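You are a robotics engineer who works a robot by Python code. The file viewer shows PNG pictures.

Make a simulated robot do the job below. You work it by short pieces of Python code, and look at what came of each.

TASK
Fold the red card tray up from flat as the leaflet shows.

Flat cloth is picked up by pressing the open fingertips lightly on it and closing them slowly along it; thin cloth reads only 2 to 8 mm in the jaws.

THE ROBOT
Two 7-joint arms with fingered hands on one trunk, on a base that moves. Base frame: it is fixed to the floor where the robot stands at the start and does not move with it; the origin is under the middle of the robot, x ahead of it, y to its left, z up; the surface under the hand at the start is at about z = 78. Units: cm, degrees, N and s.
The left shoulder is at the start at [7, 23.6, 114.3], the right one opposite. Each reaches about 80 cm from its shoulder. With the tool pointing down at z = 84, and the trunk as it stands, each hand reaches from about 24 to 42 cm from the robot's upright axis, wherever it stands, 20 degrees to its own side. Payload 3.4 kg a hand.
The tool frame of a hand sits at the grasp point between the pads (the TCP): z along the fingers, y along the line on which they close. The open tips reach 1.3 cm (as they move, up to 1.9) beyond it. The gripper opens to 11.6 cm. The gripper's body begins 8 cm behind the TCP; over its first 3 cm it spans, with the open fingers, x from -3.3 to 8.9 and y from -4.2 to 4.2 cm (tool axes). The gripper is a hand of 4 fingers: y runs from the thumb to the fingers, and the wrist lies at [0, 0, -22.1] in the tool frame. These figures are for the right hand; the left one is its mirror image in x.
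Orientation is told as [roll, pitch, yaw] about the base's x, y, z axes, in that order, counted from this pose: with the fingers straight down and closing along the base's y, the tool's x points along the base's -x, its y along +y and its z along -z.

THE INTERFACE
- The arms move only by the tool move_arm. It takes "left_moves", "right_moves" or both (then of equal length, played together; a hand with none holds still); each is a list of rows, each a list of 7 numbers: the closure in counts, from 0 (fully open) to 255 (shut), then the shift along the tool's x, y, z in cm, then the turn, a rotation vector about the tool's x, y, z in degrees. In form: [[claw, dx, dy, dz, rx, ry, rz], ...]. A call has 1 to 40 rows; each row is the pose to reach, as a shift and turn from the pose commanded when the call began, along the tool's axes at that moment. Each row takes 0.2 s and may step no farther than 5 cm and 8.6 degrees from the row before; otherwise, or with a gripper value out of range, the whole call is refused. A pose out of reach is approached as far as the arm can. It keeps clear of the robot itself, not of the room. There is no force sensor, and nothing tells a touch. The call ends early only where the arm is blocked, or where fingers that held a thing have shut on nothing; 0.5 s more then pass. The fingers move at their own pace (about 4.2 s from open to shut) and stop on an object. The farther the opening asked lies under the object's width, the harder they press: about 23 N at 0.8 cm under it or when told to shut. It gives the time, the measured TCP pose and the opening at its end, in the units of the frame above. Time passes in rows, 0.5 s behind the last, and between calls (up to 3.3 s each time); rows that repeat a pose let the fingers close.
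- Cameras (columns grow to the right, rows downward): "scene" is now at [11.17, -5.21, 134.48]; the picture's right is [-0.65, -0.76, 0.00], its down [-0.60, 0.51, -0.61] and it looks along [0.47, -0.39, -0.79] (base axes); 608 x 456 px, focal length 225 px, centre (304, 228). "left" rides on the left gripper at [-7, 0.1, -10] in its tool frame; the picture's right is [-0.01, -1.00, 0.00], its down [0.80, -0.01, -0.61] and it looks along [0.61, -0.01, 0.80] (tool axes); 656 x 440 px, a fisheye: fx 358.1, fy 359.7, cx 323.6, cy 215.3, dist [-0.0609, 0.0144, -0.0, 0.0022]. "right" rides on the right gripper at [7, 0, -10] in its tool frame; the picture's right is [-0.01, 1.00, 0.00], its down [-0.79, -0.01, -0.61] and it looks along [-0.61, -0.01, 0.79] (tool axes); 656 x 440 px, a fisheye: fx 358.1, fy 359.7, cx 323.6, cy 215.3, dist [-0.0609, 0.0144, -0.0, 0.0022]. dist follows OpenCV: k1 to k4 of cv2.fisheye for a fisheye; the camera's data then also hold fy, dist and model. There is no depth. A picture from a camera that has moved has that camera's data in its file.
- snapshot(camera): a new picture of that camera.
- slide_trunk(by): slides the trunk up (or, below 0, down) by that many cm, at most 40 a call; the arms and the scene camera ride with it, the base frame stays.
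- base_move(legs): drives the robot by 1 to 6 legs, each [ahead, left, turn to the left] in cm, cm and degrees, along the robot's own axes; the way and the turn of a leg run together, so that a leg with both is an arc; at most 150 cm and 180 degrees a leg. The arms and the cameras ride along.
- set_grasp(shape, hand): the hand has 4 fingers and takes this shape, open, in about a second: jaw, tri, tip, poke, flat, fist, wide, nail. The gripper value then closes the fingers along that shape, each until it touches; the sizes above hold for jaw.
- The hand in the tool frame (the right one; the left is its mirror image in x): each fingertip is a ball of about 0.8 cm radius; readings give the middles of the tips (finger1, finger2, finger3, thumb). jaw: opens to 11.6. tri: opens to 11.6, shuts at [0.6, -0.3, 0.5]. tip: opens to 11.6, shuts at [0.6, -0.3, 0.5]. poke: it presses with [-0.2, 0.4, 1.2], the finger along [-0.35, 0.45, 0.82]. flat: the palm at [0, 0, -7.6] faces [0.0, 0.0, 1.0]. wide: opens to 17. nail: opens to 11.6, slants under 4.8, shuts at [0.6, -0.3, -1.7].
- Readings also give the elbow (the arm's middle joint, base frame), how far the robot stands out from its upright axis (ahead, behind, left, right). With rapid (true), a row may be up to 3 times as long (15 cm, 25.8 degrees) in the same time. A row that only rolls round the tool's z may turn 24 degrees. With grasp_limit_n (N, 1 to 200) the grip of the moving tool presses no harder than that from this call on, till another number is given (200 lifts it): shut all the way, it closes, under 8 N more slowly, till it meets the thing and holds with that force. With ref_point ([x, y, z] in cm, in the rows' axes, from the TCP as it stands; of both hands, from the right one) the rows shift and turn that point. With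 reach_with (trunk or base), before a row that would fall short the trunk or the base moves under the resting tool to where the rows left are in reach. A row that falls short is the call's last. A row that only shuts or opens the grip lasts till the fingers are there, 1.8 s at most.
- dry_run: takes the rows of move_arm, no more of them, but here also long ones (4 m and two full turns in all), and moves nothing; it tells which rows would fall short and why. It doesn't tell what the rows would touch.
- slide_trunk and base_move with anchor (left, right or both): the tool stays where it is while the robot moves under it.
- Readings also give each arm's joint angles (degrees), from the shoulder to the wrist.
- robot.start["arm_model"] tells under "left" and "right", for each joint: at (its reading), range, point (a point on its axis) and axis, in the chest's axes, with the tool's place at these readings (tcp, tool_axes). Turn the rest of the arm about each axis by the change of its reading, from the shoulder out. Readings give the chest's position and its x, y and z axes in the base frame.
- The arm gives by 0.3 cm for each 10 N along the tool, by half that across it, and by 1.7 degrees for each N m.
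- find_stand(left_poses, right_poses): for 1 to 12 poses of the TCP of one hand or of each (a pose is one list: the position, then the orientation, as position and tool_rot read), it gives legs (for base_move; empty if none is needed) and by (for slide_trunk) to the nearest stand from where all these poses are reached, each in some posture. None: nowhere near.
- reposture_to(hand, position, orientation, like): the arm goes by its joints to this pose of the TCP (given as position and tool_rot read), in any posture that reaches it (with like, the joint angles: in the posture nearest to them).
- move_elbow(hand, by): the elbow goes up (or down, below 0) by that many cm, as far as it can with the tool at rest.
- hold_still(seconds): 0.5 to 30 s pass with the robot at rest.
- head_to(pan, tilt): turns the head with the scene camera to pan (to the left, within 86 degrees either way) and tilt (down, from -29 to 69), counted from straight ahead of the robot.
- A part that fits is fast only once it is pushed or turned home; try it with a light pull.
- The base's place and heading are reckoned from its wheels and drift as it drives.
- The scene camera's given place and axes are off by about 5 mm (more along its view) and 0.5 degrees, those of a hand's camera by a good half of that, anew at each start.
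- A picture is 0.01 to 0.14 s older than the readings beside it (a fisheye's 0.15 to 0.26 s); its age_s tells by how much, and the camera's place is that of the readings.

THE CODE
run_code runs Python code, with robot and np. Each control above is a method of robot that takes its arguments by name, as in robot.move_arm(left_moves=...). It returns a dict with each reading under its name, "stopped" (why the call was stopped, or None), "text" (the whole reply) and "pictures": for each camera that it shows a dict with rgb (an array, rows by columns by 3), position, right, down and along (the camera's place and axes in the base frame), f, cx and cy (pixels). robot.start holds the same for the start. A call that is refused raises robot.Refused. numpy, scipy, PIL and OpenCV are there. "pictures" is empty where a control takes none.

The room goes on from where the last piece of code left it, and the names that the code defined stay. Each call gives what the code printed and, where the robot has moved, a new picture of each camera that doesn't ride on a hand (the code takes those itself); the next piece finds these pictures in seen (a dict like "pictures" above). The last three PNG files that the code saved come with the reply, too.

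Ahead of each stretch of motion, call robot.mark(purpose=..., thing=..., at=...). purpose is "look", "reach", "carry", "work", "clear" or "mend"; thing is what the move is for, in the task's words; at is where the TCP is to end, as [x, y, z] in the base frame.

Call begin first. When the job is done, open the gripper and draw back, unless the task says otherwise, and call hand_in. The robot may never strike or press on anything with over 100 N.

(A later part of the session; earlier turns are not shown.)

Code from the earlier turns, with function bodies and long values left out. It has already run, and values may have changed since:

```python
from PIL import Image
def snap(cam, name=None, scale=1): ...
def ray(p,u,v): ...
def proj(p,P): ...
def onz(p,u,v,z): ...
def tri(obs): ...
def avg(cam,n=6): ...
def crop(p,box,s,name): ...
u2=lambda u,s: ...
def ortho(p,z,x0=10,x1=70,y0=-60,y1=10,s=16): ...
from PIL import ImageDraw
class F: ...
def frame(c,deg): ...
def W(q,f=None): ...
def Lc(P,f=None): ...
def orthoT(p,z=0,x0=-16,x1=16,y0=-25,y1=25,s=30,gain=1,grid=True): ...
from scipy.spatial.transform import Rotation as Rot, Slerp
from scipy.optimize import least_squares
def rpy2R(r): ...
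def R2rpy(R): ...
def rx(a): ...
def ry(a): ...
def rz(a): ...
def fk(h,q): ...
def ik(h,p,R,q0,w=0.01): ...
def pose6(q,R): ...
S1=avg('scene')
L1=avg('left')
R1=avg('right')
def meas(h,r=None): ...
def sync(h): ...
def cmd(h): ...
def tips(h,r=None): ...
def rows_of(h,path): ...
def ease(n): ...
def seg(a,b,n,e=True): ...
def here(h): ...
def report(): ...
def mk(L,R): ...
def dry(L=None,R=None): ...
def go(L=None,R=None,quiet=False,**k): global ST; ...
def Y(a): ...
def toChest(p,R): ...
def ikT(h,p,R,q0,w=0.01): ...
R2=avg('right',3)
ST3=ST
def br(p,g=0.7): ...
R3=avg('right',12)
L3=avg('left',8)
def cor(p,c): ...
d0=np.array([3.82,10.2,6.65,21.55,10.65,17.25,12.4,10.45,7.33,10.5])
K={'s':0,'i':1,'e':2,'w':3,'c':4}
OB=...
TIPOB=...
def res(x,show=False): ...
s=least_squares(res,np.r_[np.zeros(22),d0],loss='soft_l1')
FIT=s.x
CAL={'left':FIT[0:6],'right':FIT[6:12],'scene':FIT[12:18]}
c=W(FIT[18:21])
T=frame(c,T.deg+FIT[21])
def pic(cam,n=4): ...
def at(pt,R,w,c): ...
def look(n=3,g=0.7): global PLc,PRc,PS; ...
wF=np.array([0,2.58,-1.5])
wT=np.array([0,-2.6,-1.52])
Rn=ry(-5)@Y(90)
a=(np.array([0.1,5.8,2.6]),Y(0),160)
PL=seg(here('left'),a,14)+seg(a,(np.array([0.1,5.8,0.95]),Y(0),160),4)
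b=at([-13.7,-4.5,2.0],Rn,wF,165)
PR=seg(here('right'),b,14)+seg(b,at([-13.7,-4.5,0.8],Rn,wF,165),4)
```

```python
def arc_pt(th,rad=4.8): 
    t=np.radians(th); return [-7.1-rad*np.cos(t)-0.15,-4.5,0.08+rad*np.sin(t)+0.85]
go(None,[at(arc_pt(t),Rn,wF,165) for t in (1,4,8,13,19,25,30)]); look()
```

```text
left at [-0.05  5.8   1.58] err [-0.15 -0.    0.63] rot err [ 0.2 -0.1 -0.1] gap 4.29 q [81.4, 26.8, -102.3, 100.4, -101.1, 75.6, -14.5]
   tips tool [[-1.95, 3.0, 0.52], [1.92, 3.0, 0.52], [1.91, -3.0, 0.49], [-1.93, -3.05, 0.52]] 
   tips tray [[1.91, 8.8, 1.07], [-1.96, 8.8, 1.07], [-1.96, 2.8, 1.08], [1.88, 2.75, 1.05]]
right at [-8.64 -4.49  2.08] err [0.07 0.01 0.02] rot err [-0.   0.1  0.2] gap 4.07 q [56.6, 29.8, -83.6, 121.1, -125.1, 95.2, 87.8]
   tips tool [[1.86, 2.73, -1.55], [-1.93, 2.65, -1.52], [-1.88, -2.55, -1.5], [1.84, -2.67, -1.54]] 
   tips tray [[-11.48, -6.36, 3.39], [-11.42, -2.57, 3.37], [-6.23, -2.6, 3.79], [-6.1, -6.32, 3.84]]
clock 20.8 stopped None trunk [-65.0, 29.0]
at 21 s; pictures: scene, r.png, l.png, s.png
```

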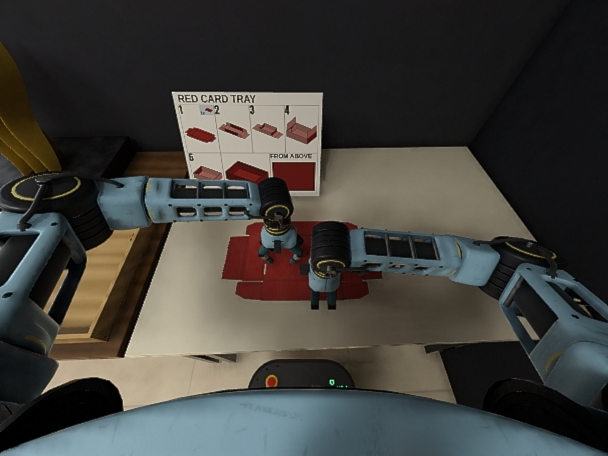

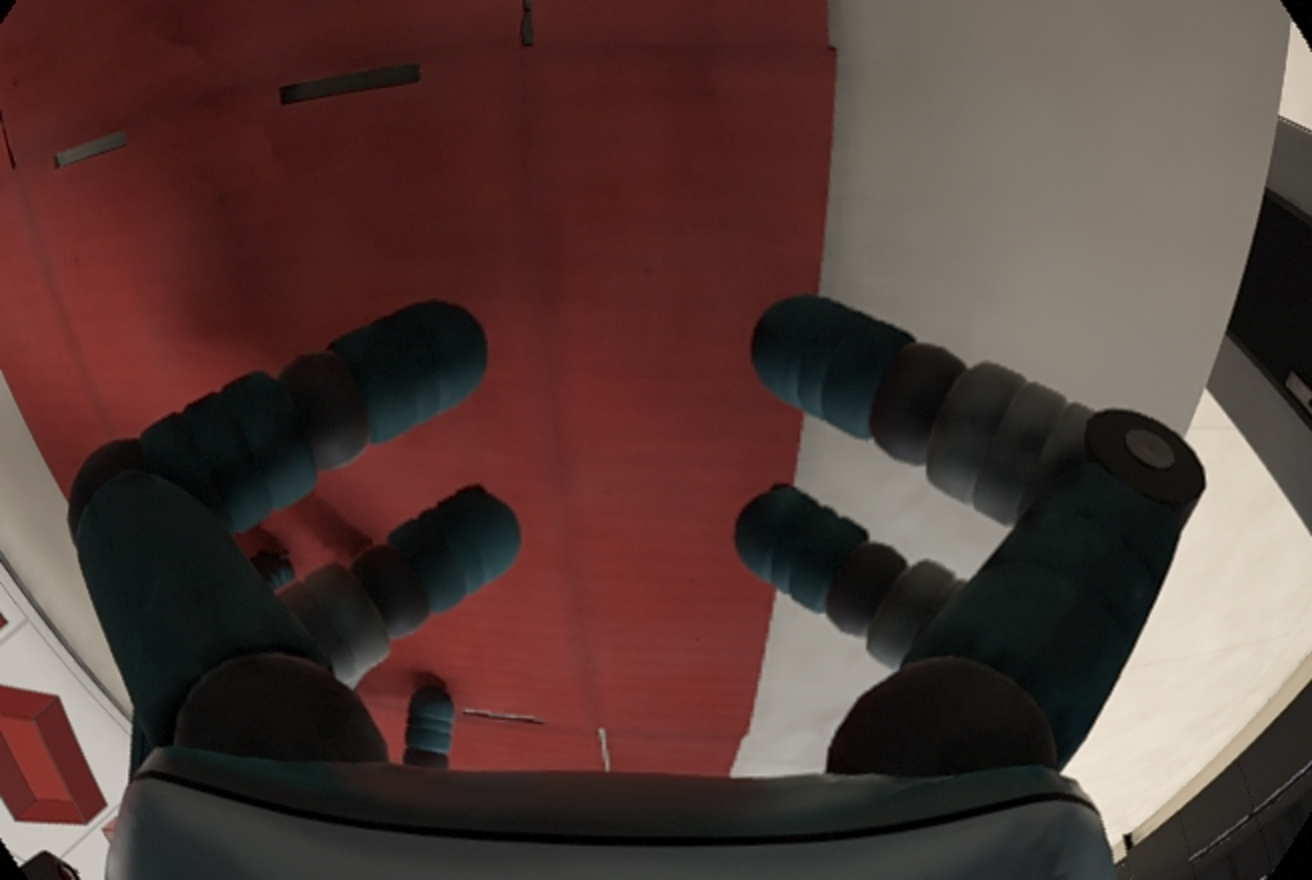

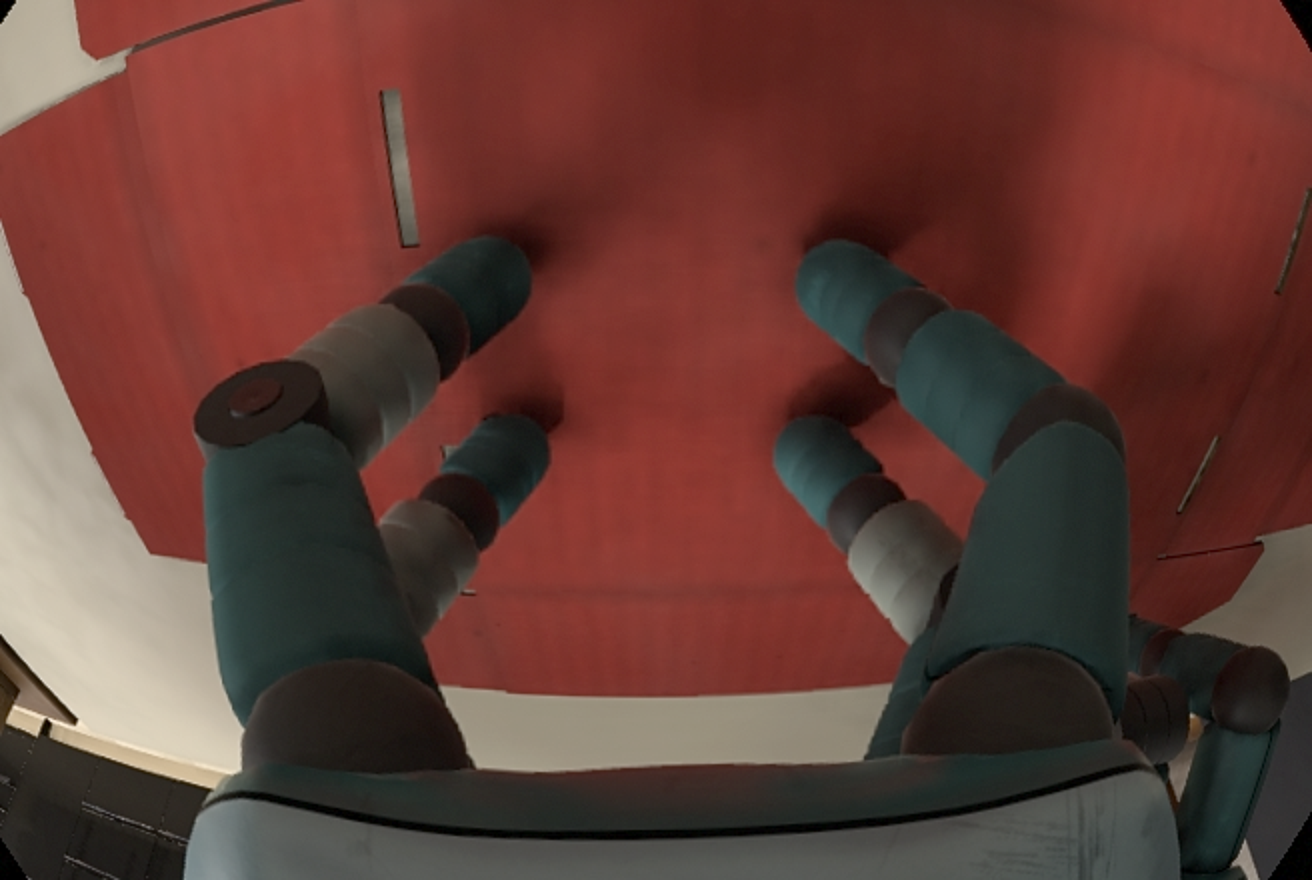

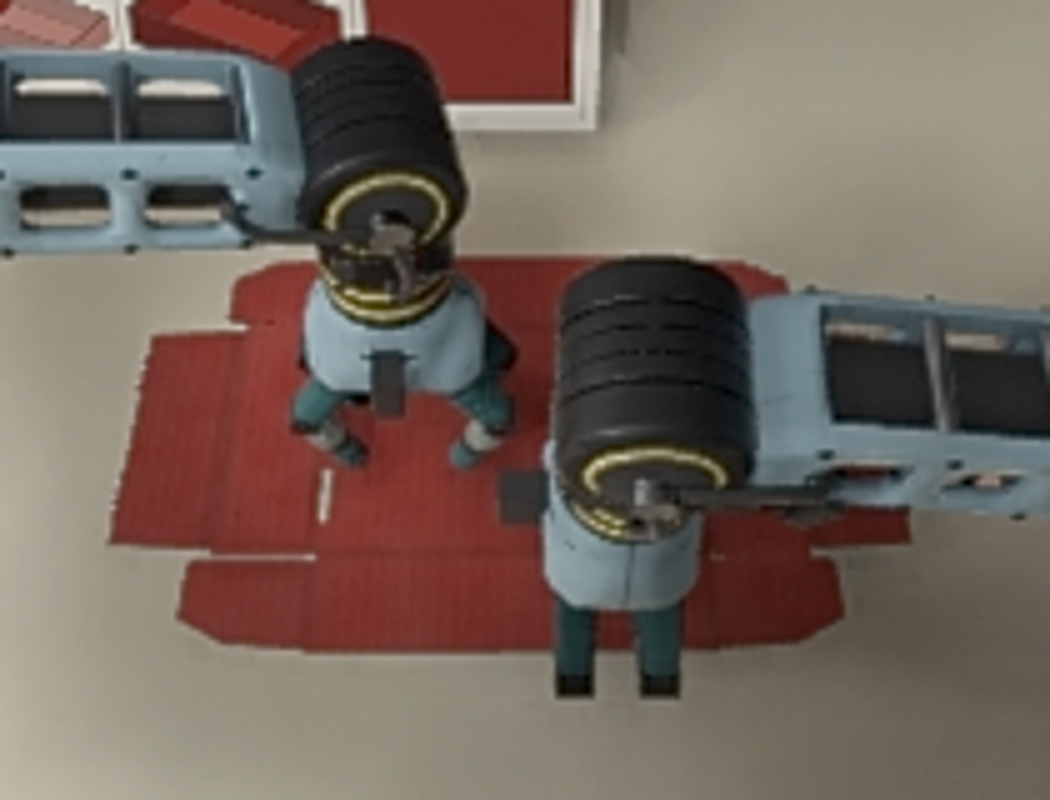

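```python
def P2(p,u,v,z=0.15,s=2): return Lc(onz(p,u/s-.5,v/s-.5,T.c[2]+z)).round(2)
print('R',[P2(PRc,*a) for a in [(836,48),(528,45),(349,84),(91,149),(603,729),(503,717),(798,450),(750,735)]])
print('L',[P2(PLc,*a) for a in [(399,169),(1198,474),(1160,557),(505,692),(700,696),(890,686)]])
orthoT(br(PRc),0.15,x0=-15,x1=10,y0=-14,y1=14,s=40).save('a.png');orthoT(br(PLc),0.15).save('b.png')
crop(br(PLc,.6),(150,20,260,140),8,'c.png')
```

```text
R [array([-12.12, -10.48,   0.15]), array([ -7.08, -10.41,   0.15]), array([ -3.68, -10.07,   0.15]), array([  3.79, -10.  ,   0.15]), array([-7.41, 10.39,  0.15]), array([-3.88, 10.27,  0.15]), array([-12.23,  -2.19,   0.15]), array([-12.46,  10.31,   0.15])]
L [array([ 3.73, 10.22,  0.15]), array([ -3.52, -10.02,   0.15]), array([ -7.02, -10.48,   0.15]), array([-12.22,  10.34,   0.15]), array([-12.27,   4.26,   0.15]), array([-12.36,  -1.98,   0.15])]
at 21 s; pictures: a.png, b.png, c.png
```

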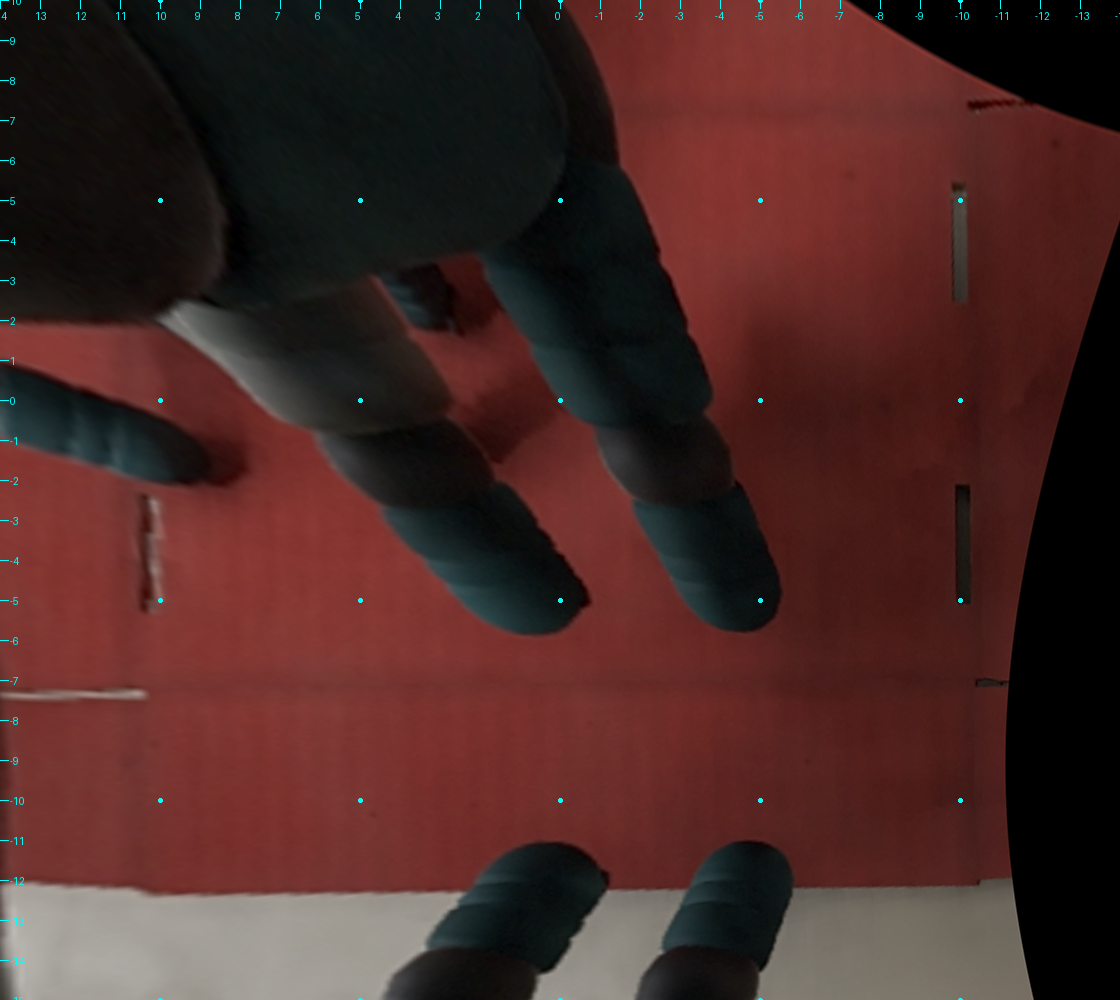

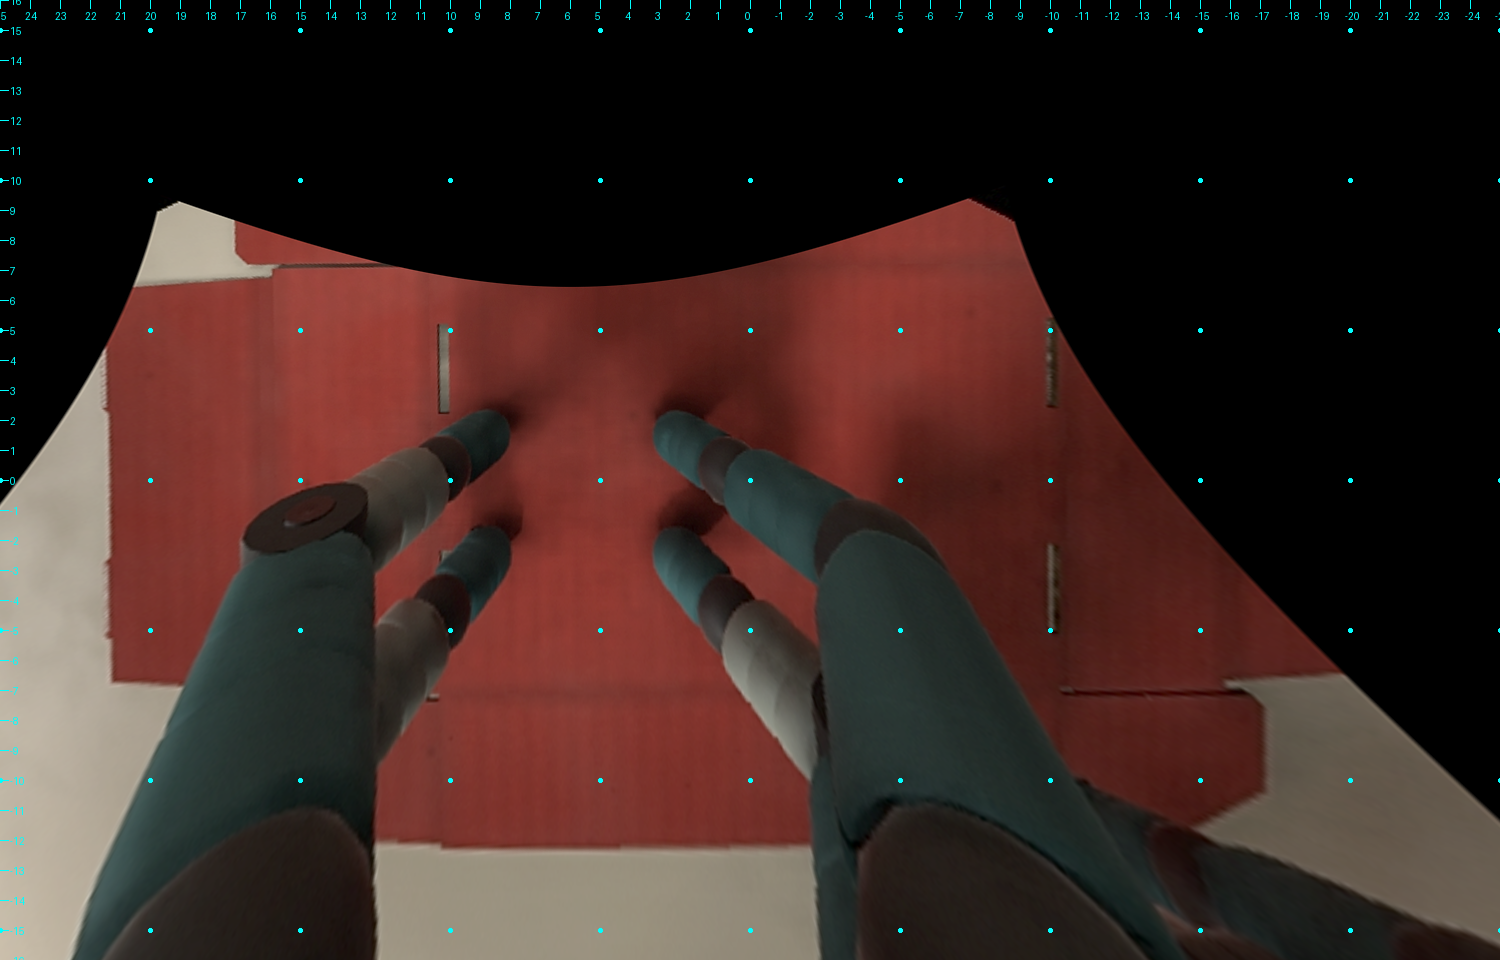

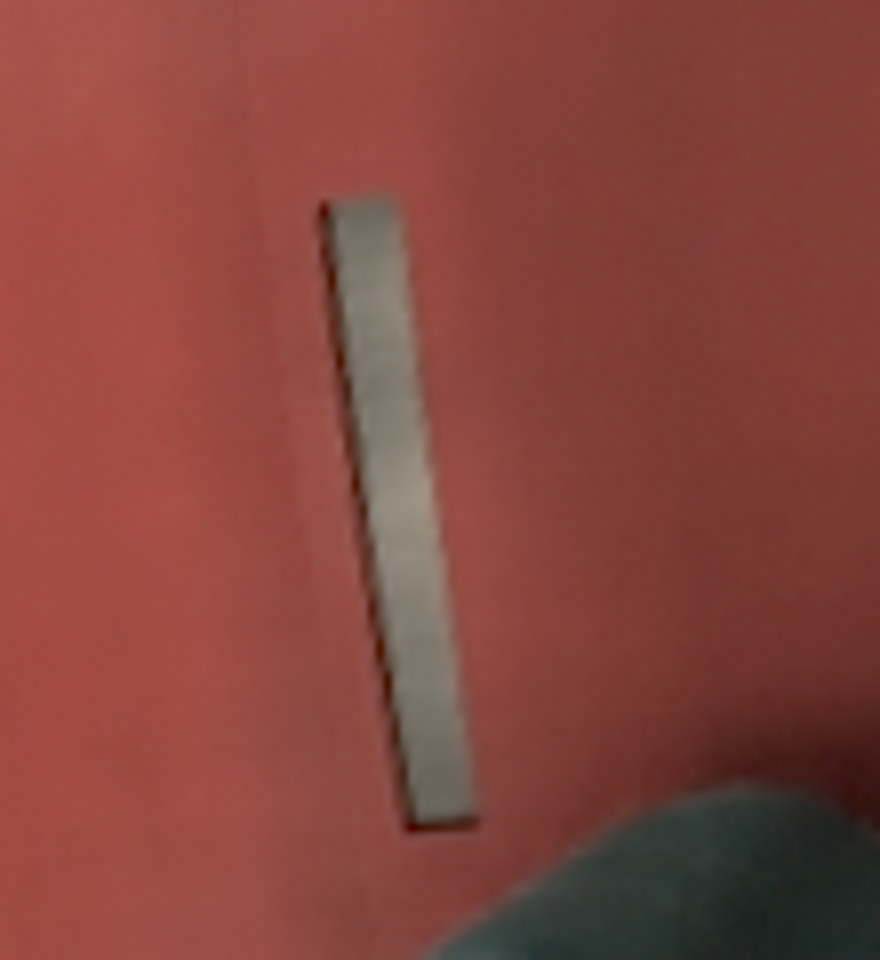

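```python
T=frame(W([0.02,0.09,0]),T.deg+0.6)
Rn=ry(-11)@Y(90)
robot.mark(purpose='mend',thing='near long wall of the red card tray',at=[float(v) for v in W(at([-11.6,-4.2,0.55],Rn,wF,165)[0])])
a=at([-13.2,-4.2,1.6],Rn,wF,165); b=at([-13.1,-4.2,0.5],Rn,wF,165); c=at([-11.65,-4.2,0.5],Rn,wF,165)
PR=seg(here('right'),a,5)+seg(a,b,3)+seg(b,c,6)
p,R,_=here('left'); PL=seg(here('left'),(p+[0,0,-0.3],R,160),6)
go(PL,PR); look()
crop(br(PRc,0.55),(280,120,480,330),5,'s.png')
```

```text
left at [-0.05  5.68  1.43] err [-0.19 -0.03  0.78] rot err [ 0.   0.  -0.3] gap 3.78 q [81.0, 26.5, -102.4, 99.6, -101.0, 75.4, -15.2]
   tips tool [[-1.87, 2.15, 0.36], [1.89, 2.69, 0.32], [1.86, -2.33, 0.35], [-2.01, -2.52, 0.34]] 
   tips tray [[1.85, 7.8, 1.07], [-1.9, 8.4, 1.11], [-1.94, 3.38, 1.08], [1.92, 3.13, 1.09]]
right at [-9.35 -4.23 -0.04] err [-0.52 -0.03  0.44] rot err [0.1 0.6 0.2] gap 4.17 q [54.8, 29.7, -88.3, 122.4, -134.5, 92.7, 90.4]
   tips tool [[1.87, 2.83, -1.52], [-1.91, 2.78, -1.49], [-1.88, -2.55, -1.5], [1.84, -2.67, -1.54]] 
   tips tray [[-12.4, -6.12, 0.94], [-12.36, -2.34, 0.93], [-7.12, -2.35, 1.9], [-6.99, -6.07, 1.95]]
clock 24.2 stopped None trunk [-65.0, 29.0]
at 24 s; pictures: scene, r.png, l.png, s.png
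```

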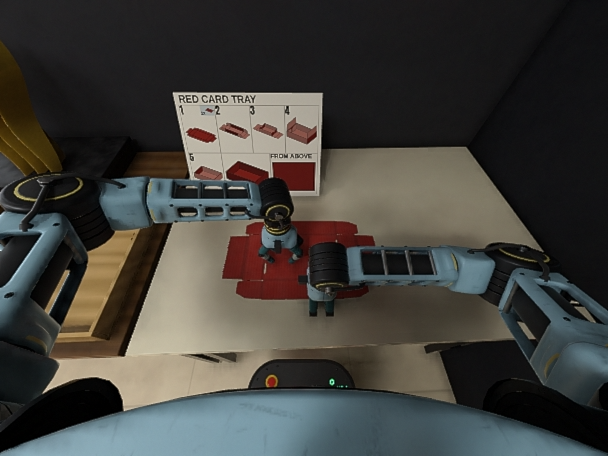

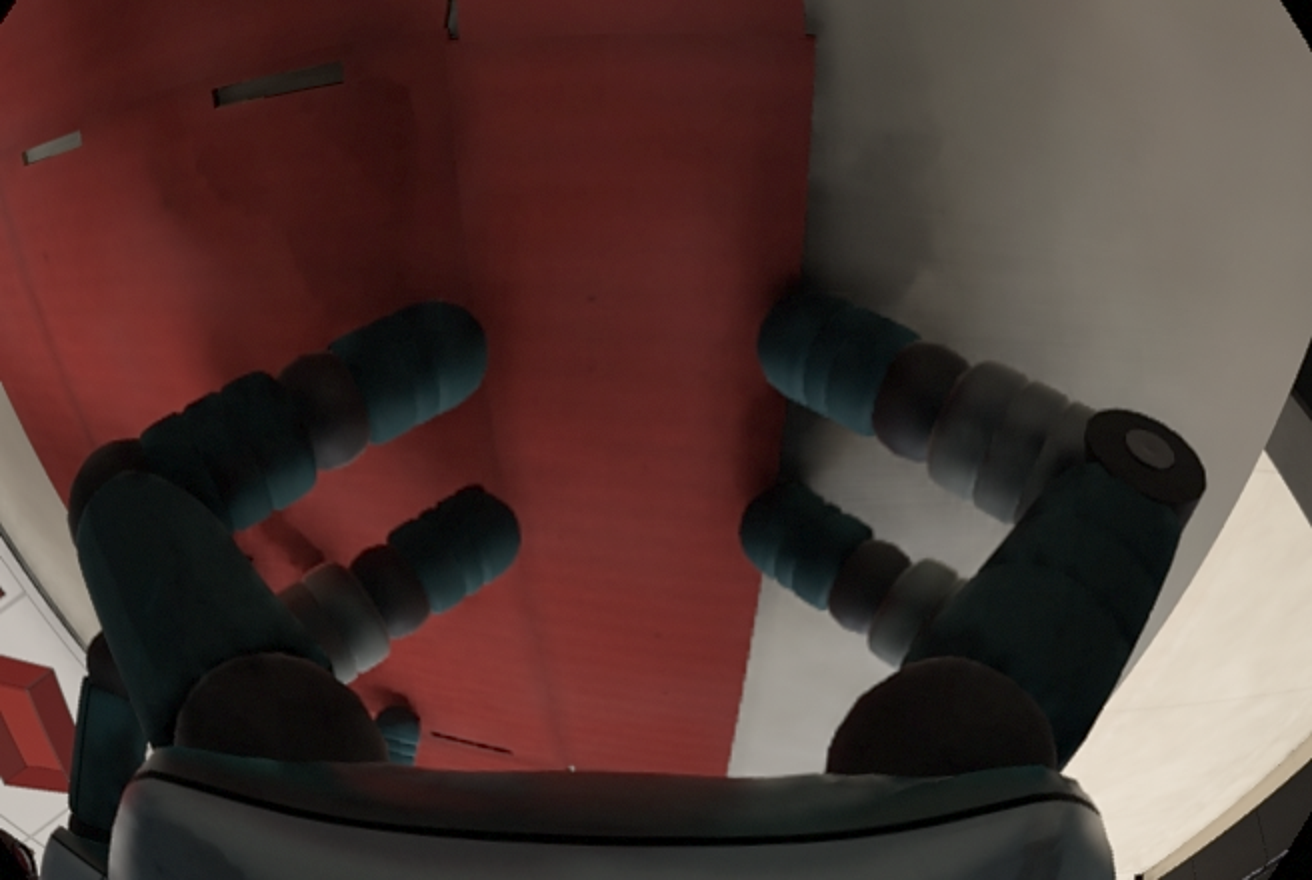

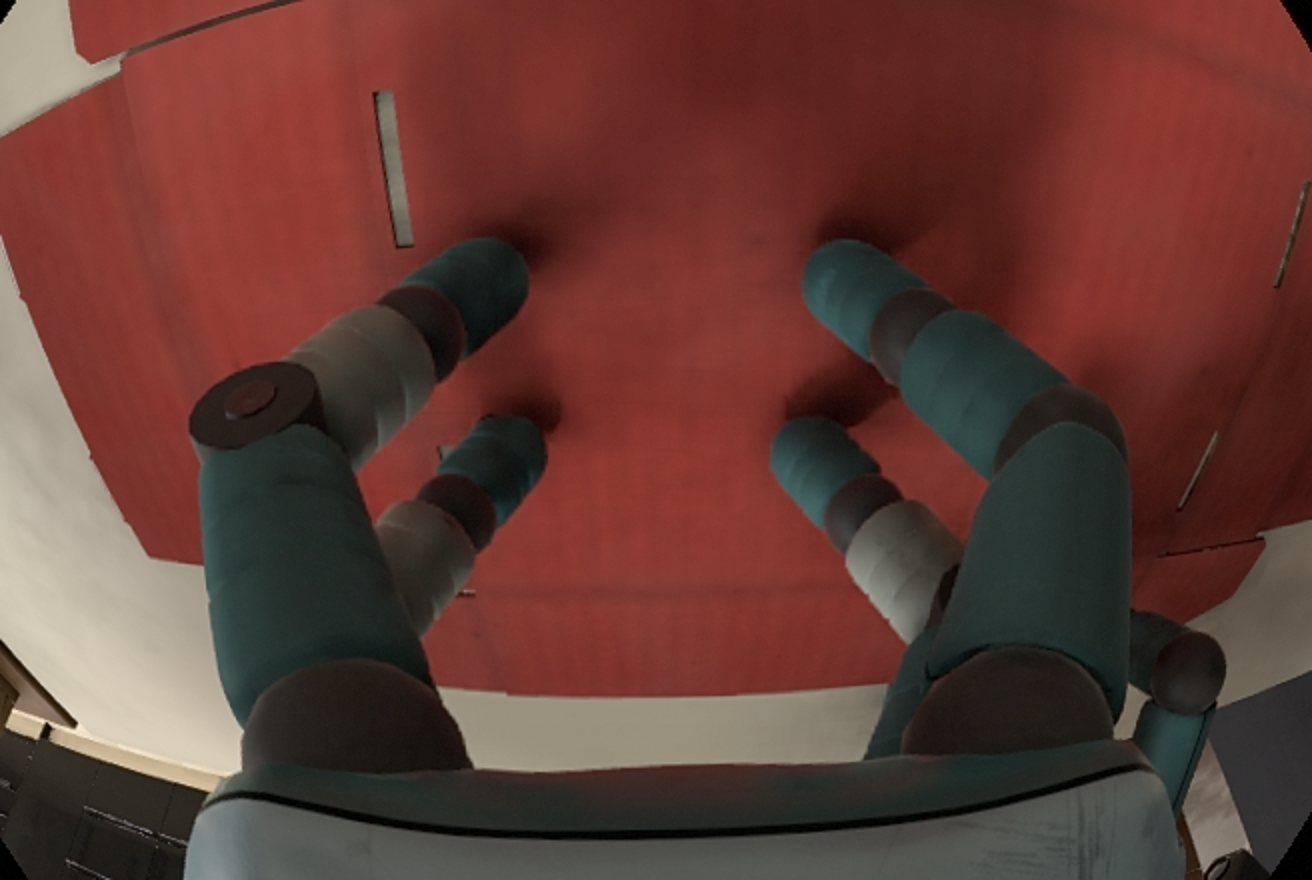

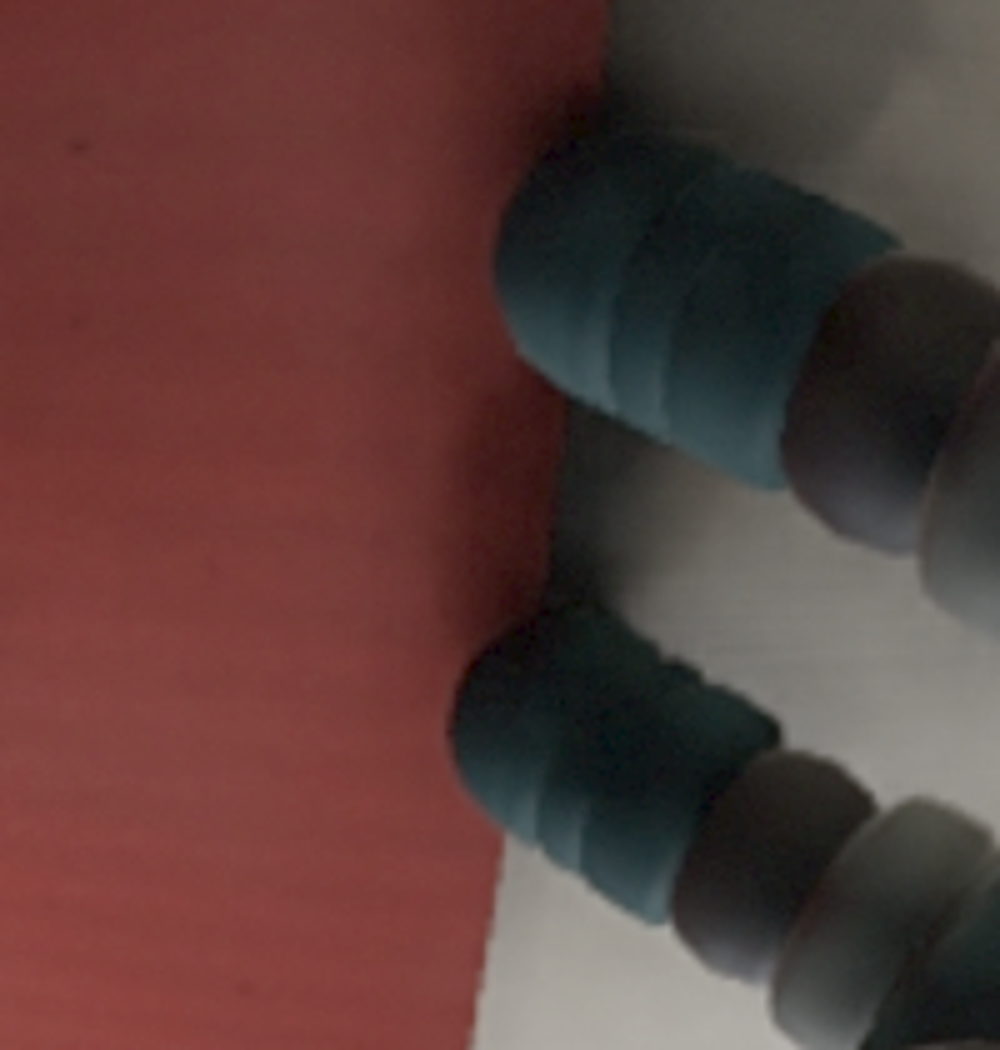

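```python
def arc_pt(th,rad=4.4,y=-4.2): 
    t=np.radians(th); return [-7.1-rad*np.cos(t)-0.2,y,0.08+(rad+0.3)*np.sin(t)+0.85]
robot.mark(purpose='work',thing='near long wall of the red card tray',at=[float(v) for v in W(at([-5.5,-4.5,4.2],Rn,wF,165)[0])])
go(None,[at(arc_pt(t),Rn,wF,165) for t in (-1,3,7,11,15)]); look()
```

```text
left at [0.13 5.67 1.51] err [-0.01 -0.04  0.86] rot err [-0.  -0.1 -0.2] gap 3.82 q [81.2, 26.6, -102.4, 100.2, -101.2, 75.5, -14.6]
   tips tool [[-1.93, 2.48, 0.42], [1.84, 2.72, 0.42], [1.89, -2.48, 0.32], [-1.85, -2.52, 0.37]] 
   tips tray [[2.09, 8.12, 1.09], [-1.68, 8.41, 1.09], [-1.8, 3.22, 1.19], [1.94, 3.13, 1.14]]
right at [-8.66 -4.1   1.14] err [ 0.07  0.1  -0.03] rot err [-0.1  0.2  0. ] gap 3.95 q [55.9, 29.4, -87.1, 123.3, -133.6, 94.4, 90.8]
   tips tool [[1.94, 2.57, -1.64], [-1.84, 2.46, -1.69], [-1.88, -2.55, -1.5], [1.84, -2.67, -1.54]] 
   tips tray [[-11.49, -6.04, 2.27], [-11.4, -2.26, 2.34], [-6.44, -2.21, 3.09], [-6.33, -5.93, 3.16]]
clock 25.9 stopped None trunk [-65.0, 29.0]
at 26 s; pictures: scene, r.png, l.png, s.png
```

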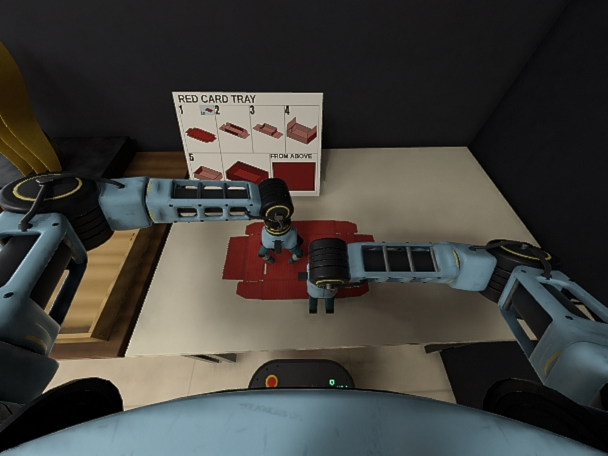

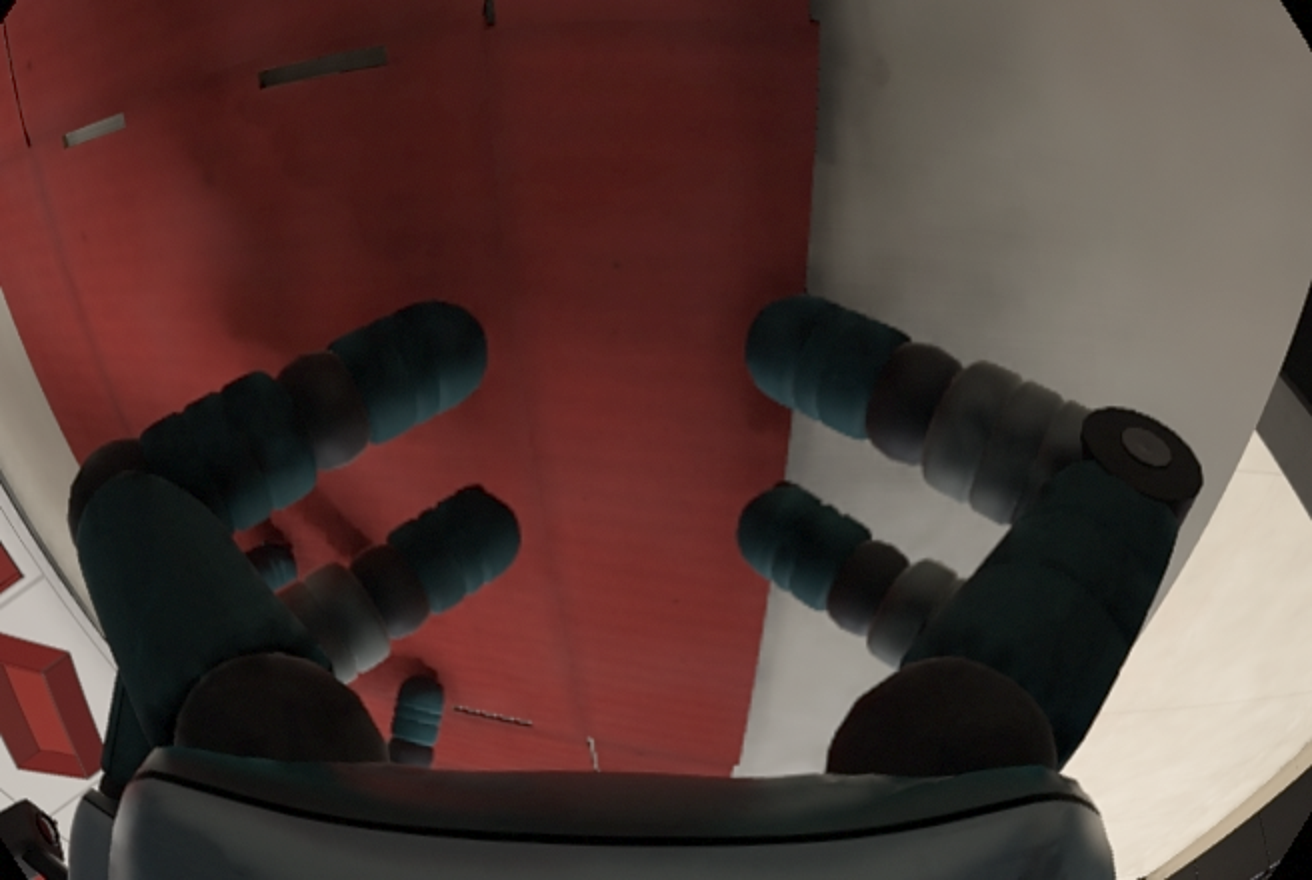

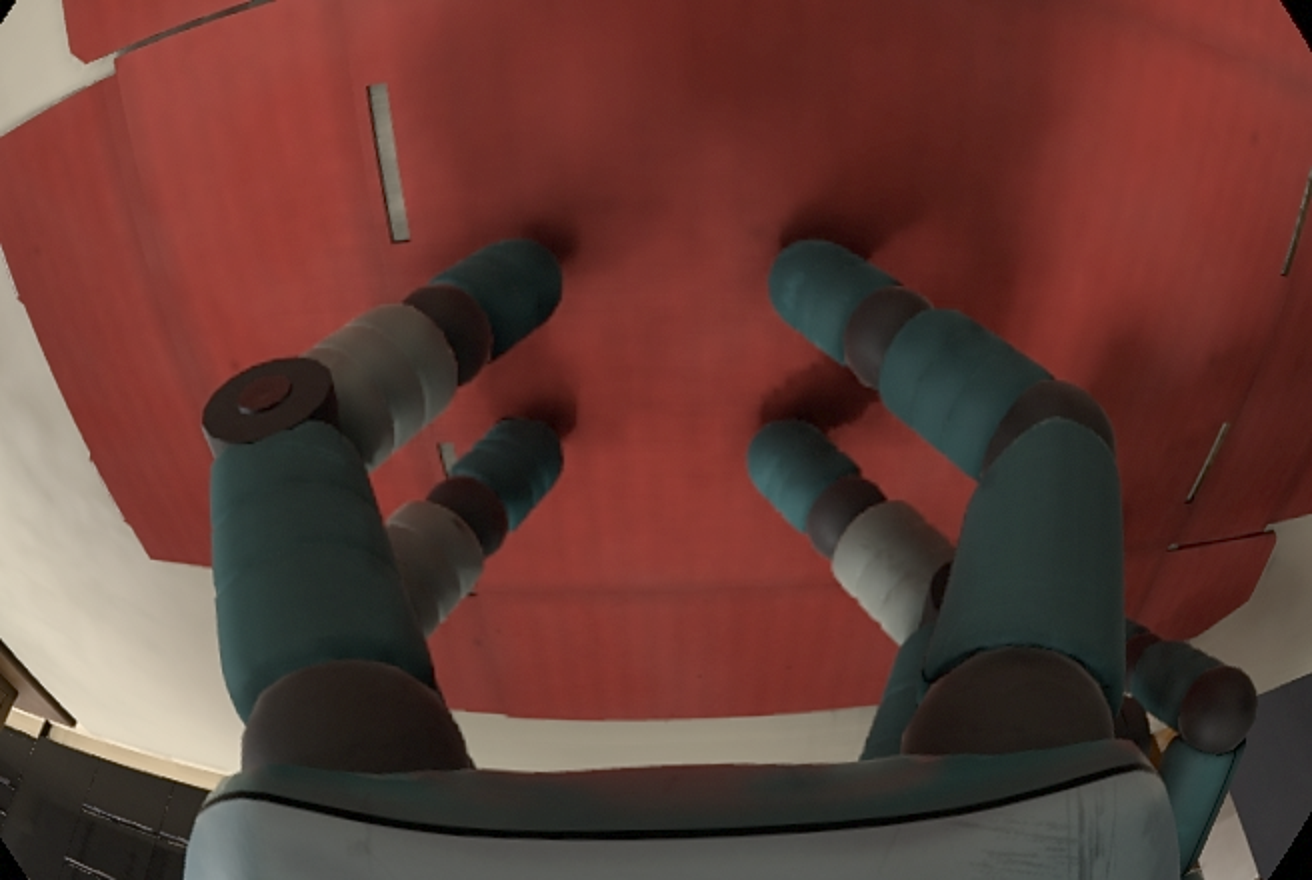

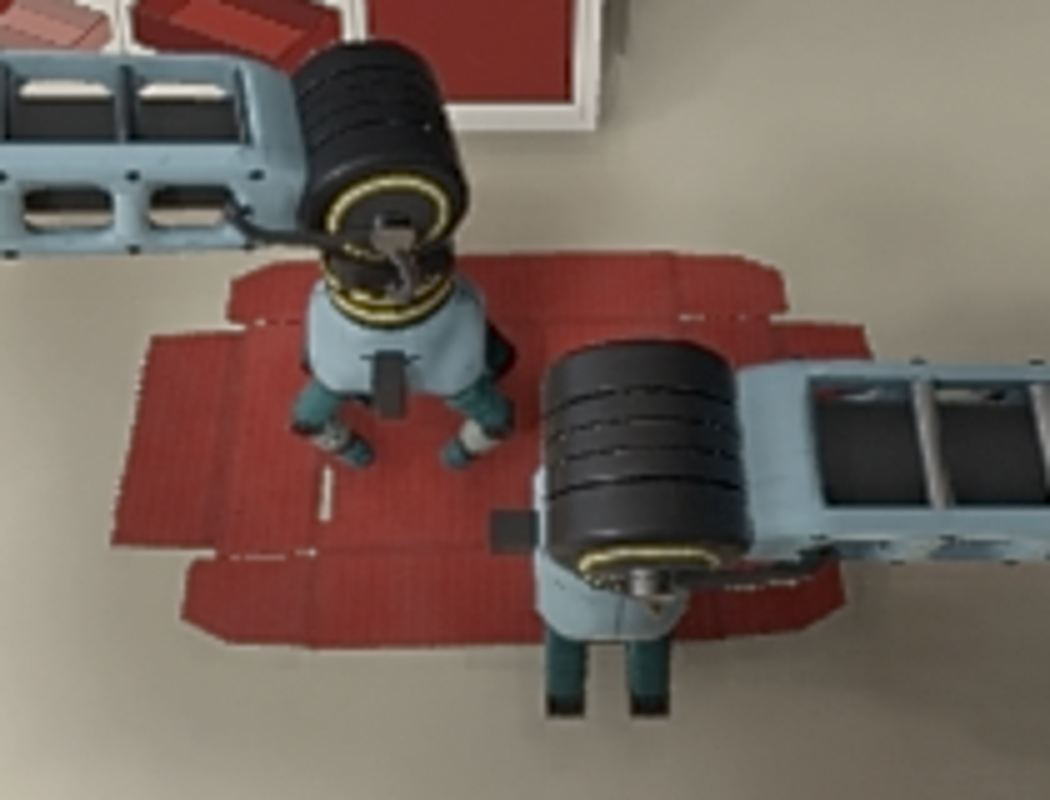

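```python
HX,HY,EY=7.15,10.55,10.33; HZ=0.1
def model(A):
    """A: wn,wf long walls; e(sx,sy) ears; oL,oR outer ends; iL,iR total fold of inner walls. returns polygons by name"""
    out={'floor':np.array([[HX,HY,.15],[HX,-HY,.15],[-HX,-HY,.15],[-HX,HY,.15]])}
    for sx,n in((-1,'n'),(1,'f')):
        t=np.radians(A.get('w'+n,0)); u=np.array([sx*np.cos(t),0,np.sin(t)]); nn=np.array([-sx*np.sin(t),0,np.cos(t)]); o=np.array([sx*HX,0,HZ]); ey=np.array([0,1.,0])
        out['w'+n]=np.array([o+a*u+b*ey for a,b in[(0,10.4),(5.1,10.4),(5.1,-10.4),(0,-10.4)]])
        for sy,m in((1,'L'),(-1,'R')):
            e=np.radians(A.get('e'+n+m,0)); d=sy*ey*np.cos(e)+nn*np.sin(e)
            out['e'+n+m]=np.array([o+sy*EY*ey+a*u+b*d for a,b in[(.15,0),(.15,6.3),(.5,6.7),(3.42,6.7),(4.7,4.2),(4.98,0)]])
            out['s'+n+m]=np.array([[sx*x,sy*y,.15] for x,y in[(2.27,9.92),(5.27,9.92),(5.27,10.3),(2.27,10.3)]])
    for sy,m in((1,'L'),(-1,'R')):
        a=A.get('o'+m,0); i=A.get('i'+m,0); dv=lambda t:np.array([0,sy*np.cos(np.radians(t)),np.sin(np.radians(t))]); ex=np.array([1.,0,0])
        o=np.array([0,sy*HY,HZ]); p1=o+5.2*dv(a); p2=p1+0.5*dv(a+i/2); p3=p2+5.05*dv(a+i)
        out['o'+m]=np.array([o+7.15*ex,p1+7.15*ex,p1-7.15*ex,o-7.15*ex]); out['i'+m]=np.array([p2+6.85*ex,p3+6.55*ex,p3-6.55*ex,p2-6.85*ex])
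    return out
ANG={}
def overlay(p,name,A=None,s=2,box=None,g=0.65,only=None):
    A=ANG if A is None else A; h,w=p['rgb'].shape[:2]; box=box or(0,0,w,h)
    im=Image.fromarray(br(p,g)['rgb']).crop(box); im=im.resize((im.width*s,im.height*s),Image.BICUBIC); d=ImageDraw.Draw(im)
    for k,P in model(A).items():
        if only and k[0] not in only: continue
        Q=np.concatenate([np.linspace(P[i],P[(i+1)%len(P)],14) for i in range(len(P))])
        uv=(proj(p,W(Q))+.5-box[:2])*s
        d.line([tuple(x) for x in uv],fill={'f':'yellow','w':'cyan','e':'lime','s':'yellow','o':'orange','i':'white'}[k[0]],width=1)
    im.save(name)
def fit(obs,free,pose=True,apply=True):
    """obs: (pic,key,idx,u,v) in native px; idx int corner, 'c' centre, or (i,j) edge"""
    global T
    def r(x):
        f=frame(W([x[0],x[1],0]),T.deg+x[2]) if pose else T; A=dict(ANG); A.update(zip(free,x[3:])); M=model(A); o=[]
        for p,k,i,u,v in obs:
            if isinstance(i,tuple):
                a,b=W(M[k][i[0]],f)-p['position'],W(M[k][i[1]],f)-p['position']; n=np.cross(a,b); o.append(ray(p,u,v)@n/np.linalg.norm(n)*p['f'])
            else: o+=list(proj(p,W(M[k].mean(0) if i=='c' else M[k][i],f))-[u,v])
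        return np.r_[o,0.05*x[:3]]
    s=least_squares(r,np.r_[0,0,0,[ANG.get(k,0) for k in free]].astype(float),loss='soft_l1')
    print('pose',s.x[:3].round(2),dict(zip(free,s.x[3:].round(1).tolist())),'res',s.fun[:-3].round(1))
    if apply:
        if pose: T=frame(W([s.x[0],s.x[1],0]),T.deg+s.x[2])
        ANG.update(zip(free,s.x[3:]))
def oR(k,i,u,v): return (PRc,k,i,u/2-.5,v/2-.5)
def oL(k,i,u,v): return (PLc,k,i,u/2-.5,v/2-.5)
def oS(k,i,u,v): return (PS,k,i,200+u/5-.5,170+v/5-.5)
fit([oR('snR','c',323,66),oR('sfR','c',94,130),oR('snL','c',493,716),oL('sfL','c',389,163),oL('snR','c',1207,463),oR('wn',2,820,21),oR('wn',(1,2),790,450),oR('wn',(1,2),745,730),oL('wn',1,505,715),oL('wn',(1,2),680,719),oL('wn',(1,2),870,706)],['wn'])
overlay(PRc,'r.png');overlay(PLc,'l.png');report();print(model(ANG)['wn'].round(2))
```

```text
pose [0.39 0.02 1.23] {'wn': 13.1} res [ 0.2 -0.3 -0.   0.3  1.8 -0.4  0.1 -2.7  0.5 -3.3  0.1  0.9  0.  -1.4
  0.8  1.5  0.   0.5]
left at [-0.14  5.65  1.51] err [-0.01 -0.04  0.86] rot err [-0.  -0.1 -0.2] gap 3.82 q [81.2, 26.6, -102.4, 100.2, -101.2, 75.5, -14.6]
   tips tool [[-1.93, 2.48, 0.42], [1.84, 2.72, 0.42], [1.89, -2.48, 0.32], [-1.85, -2.52, 0.37]] 
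   tips tray [[1.88, 8.06, 1.09], [-1.88, 8.43, 1.09], [-2.12, 3.24, 1.19], [1.62, 3.07, 1.14]]
right at [-9.14 -3.92  1.14] err [ 0.07  0.1  -0.03] rot err [-0.1  0.2  0. ] gap 3.95 q [55.9, 29.4, -87.1, 123.3, -133.6, 94.4, 90.8]
   tips tool [[1.94, 2.57, -1.64], [-1.84, 2.46, -1.69], [-1.88, -2.55, -1.5], [1.84, -2.67, -1.54]] 
   tips tray [[-12.01, -5.8, 2.27], [-11.83, -2.03, 2.34], [-6.88, -2.09, 3.09], [-6.84, -5.81, 3.16]]
clock 25.9 stopped None trunk [-65.0, 29.0]
[[ -7.15  10.4    0.1 ]
 [-12.12  10.4    1.26]
 [-12.12 -10.4    1.26]
 [ -7.15 -10.4    0.1 ]]
at 26 s; pictures: r.png, l.png
```

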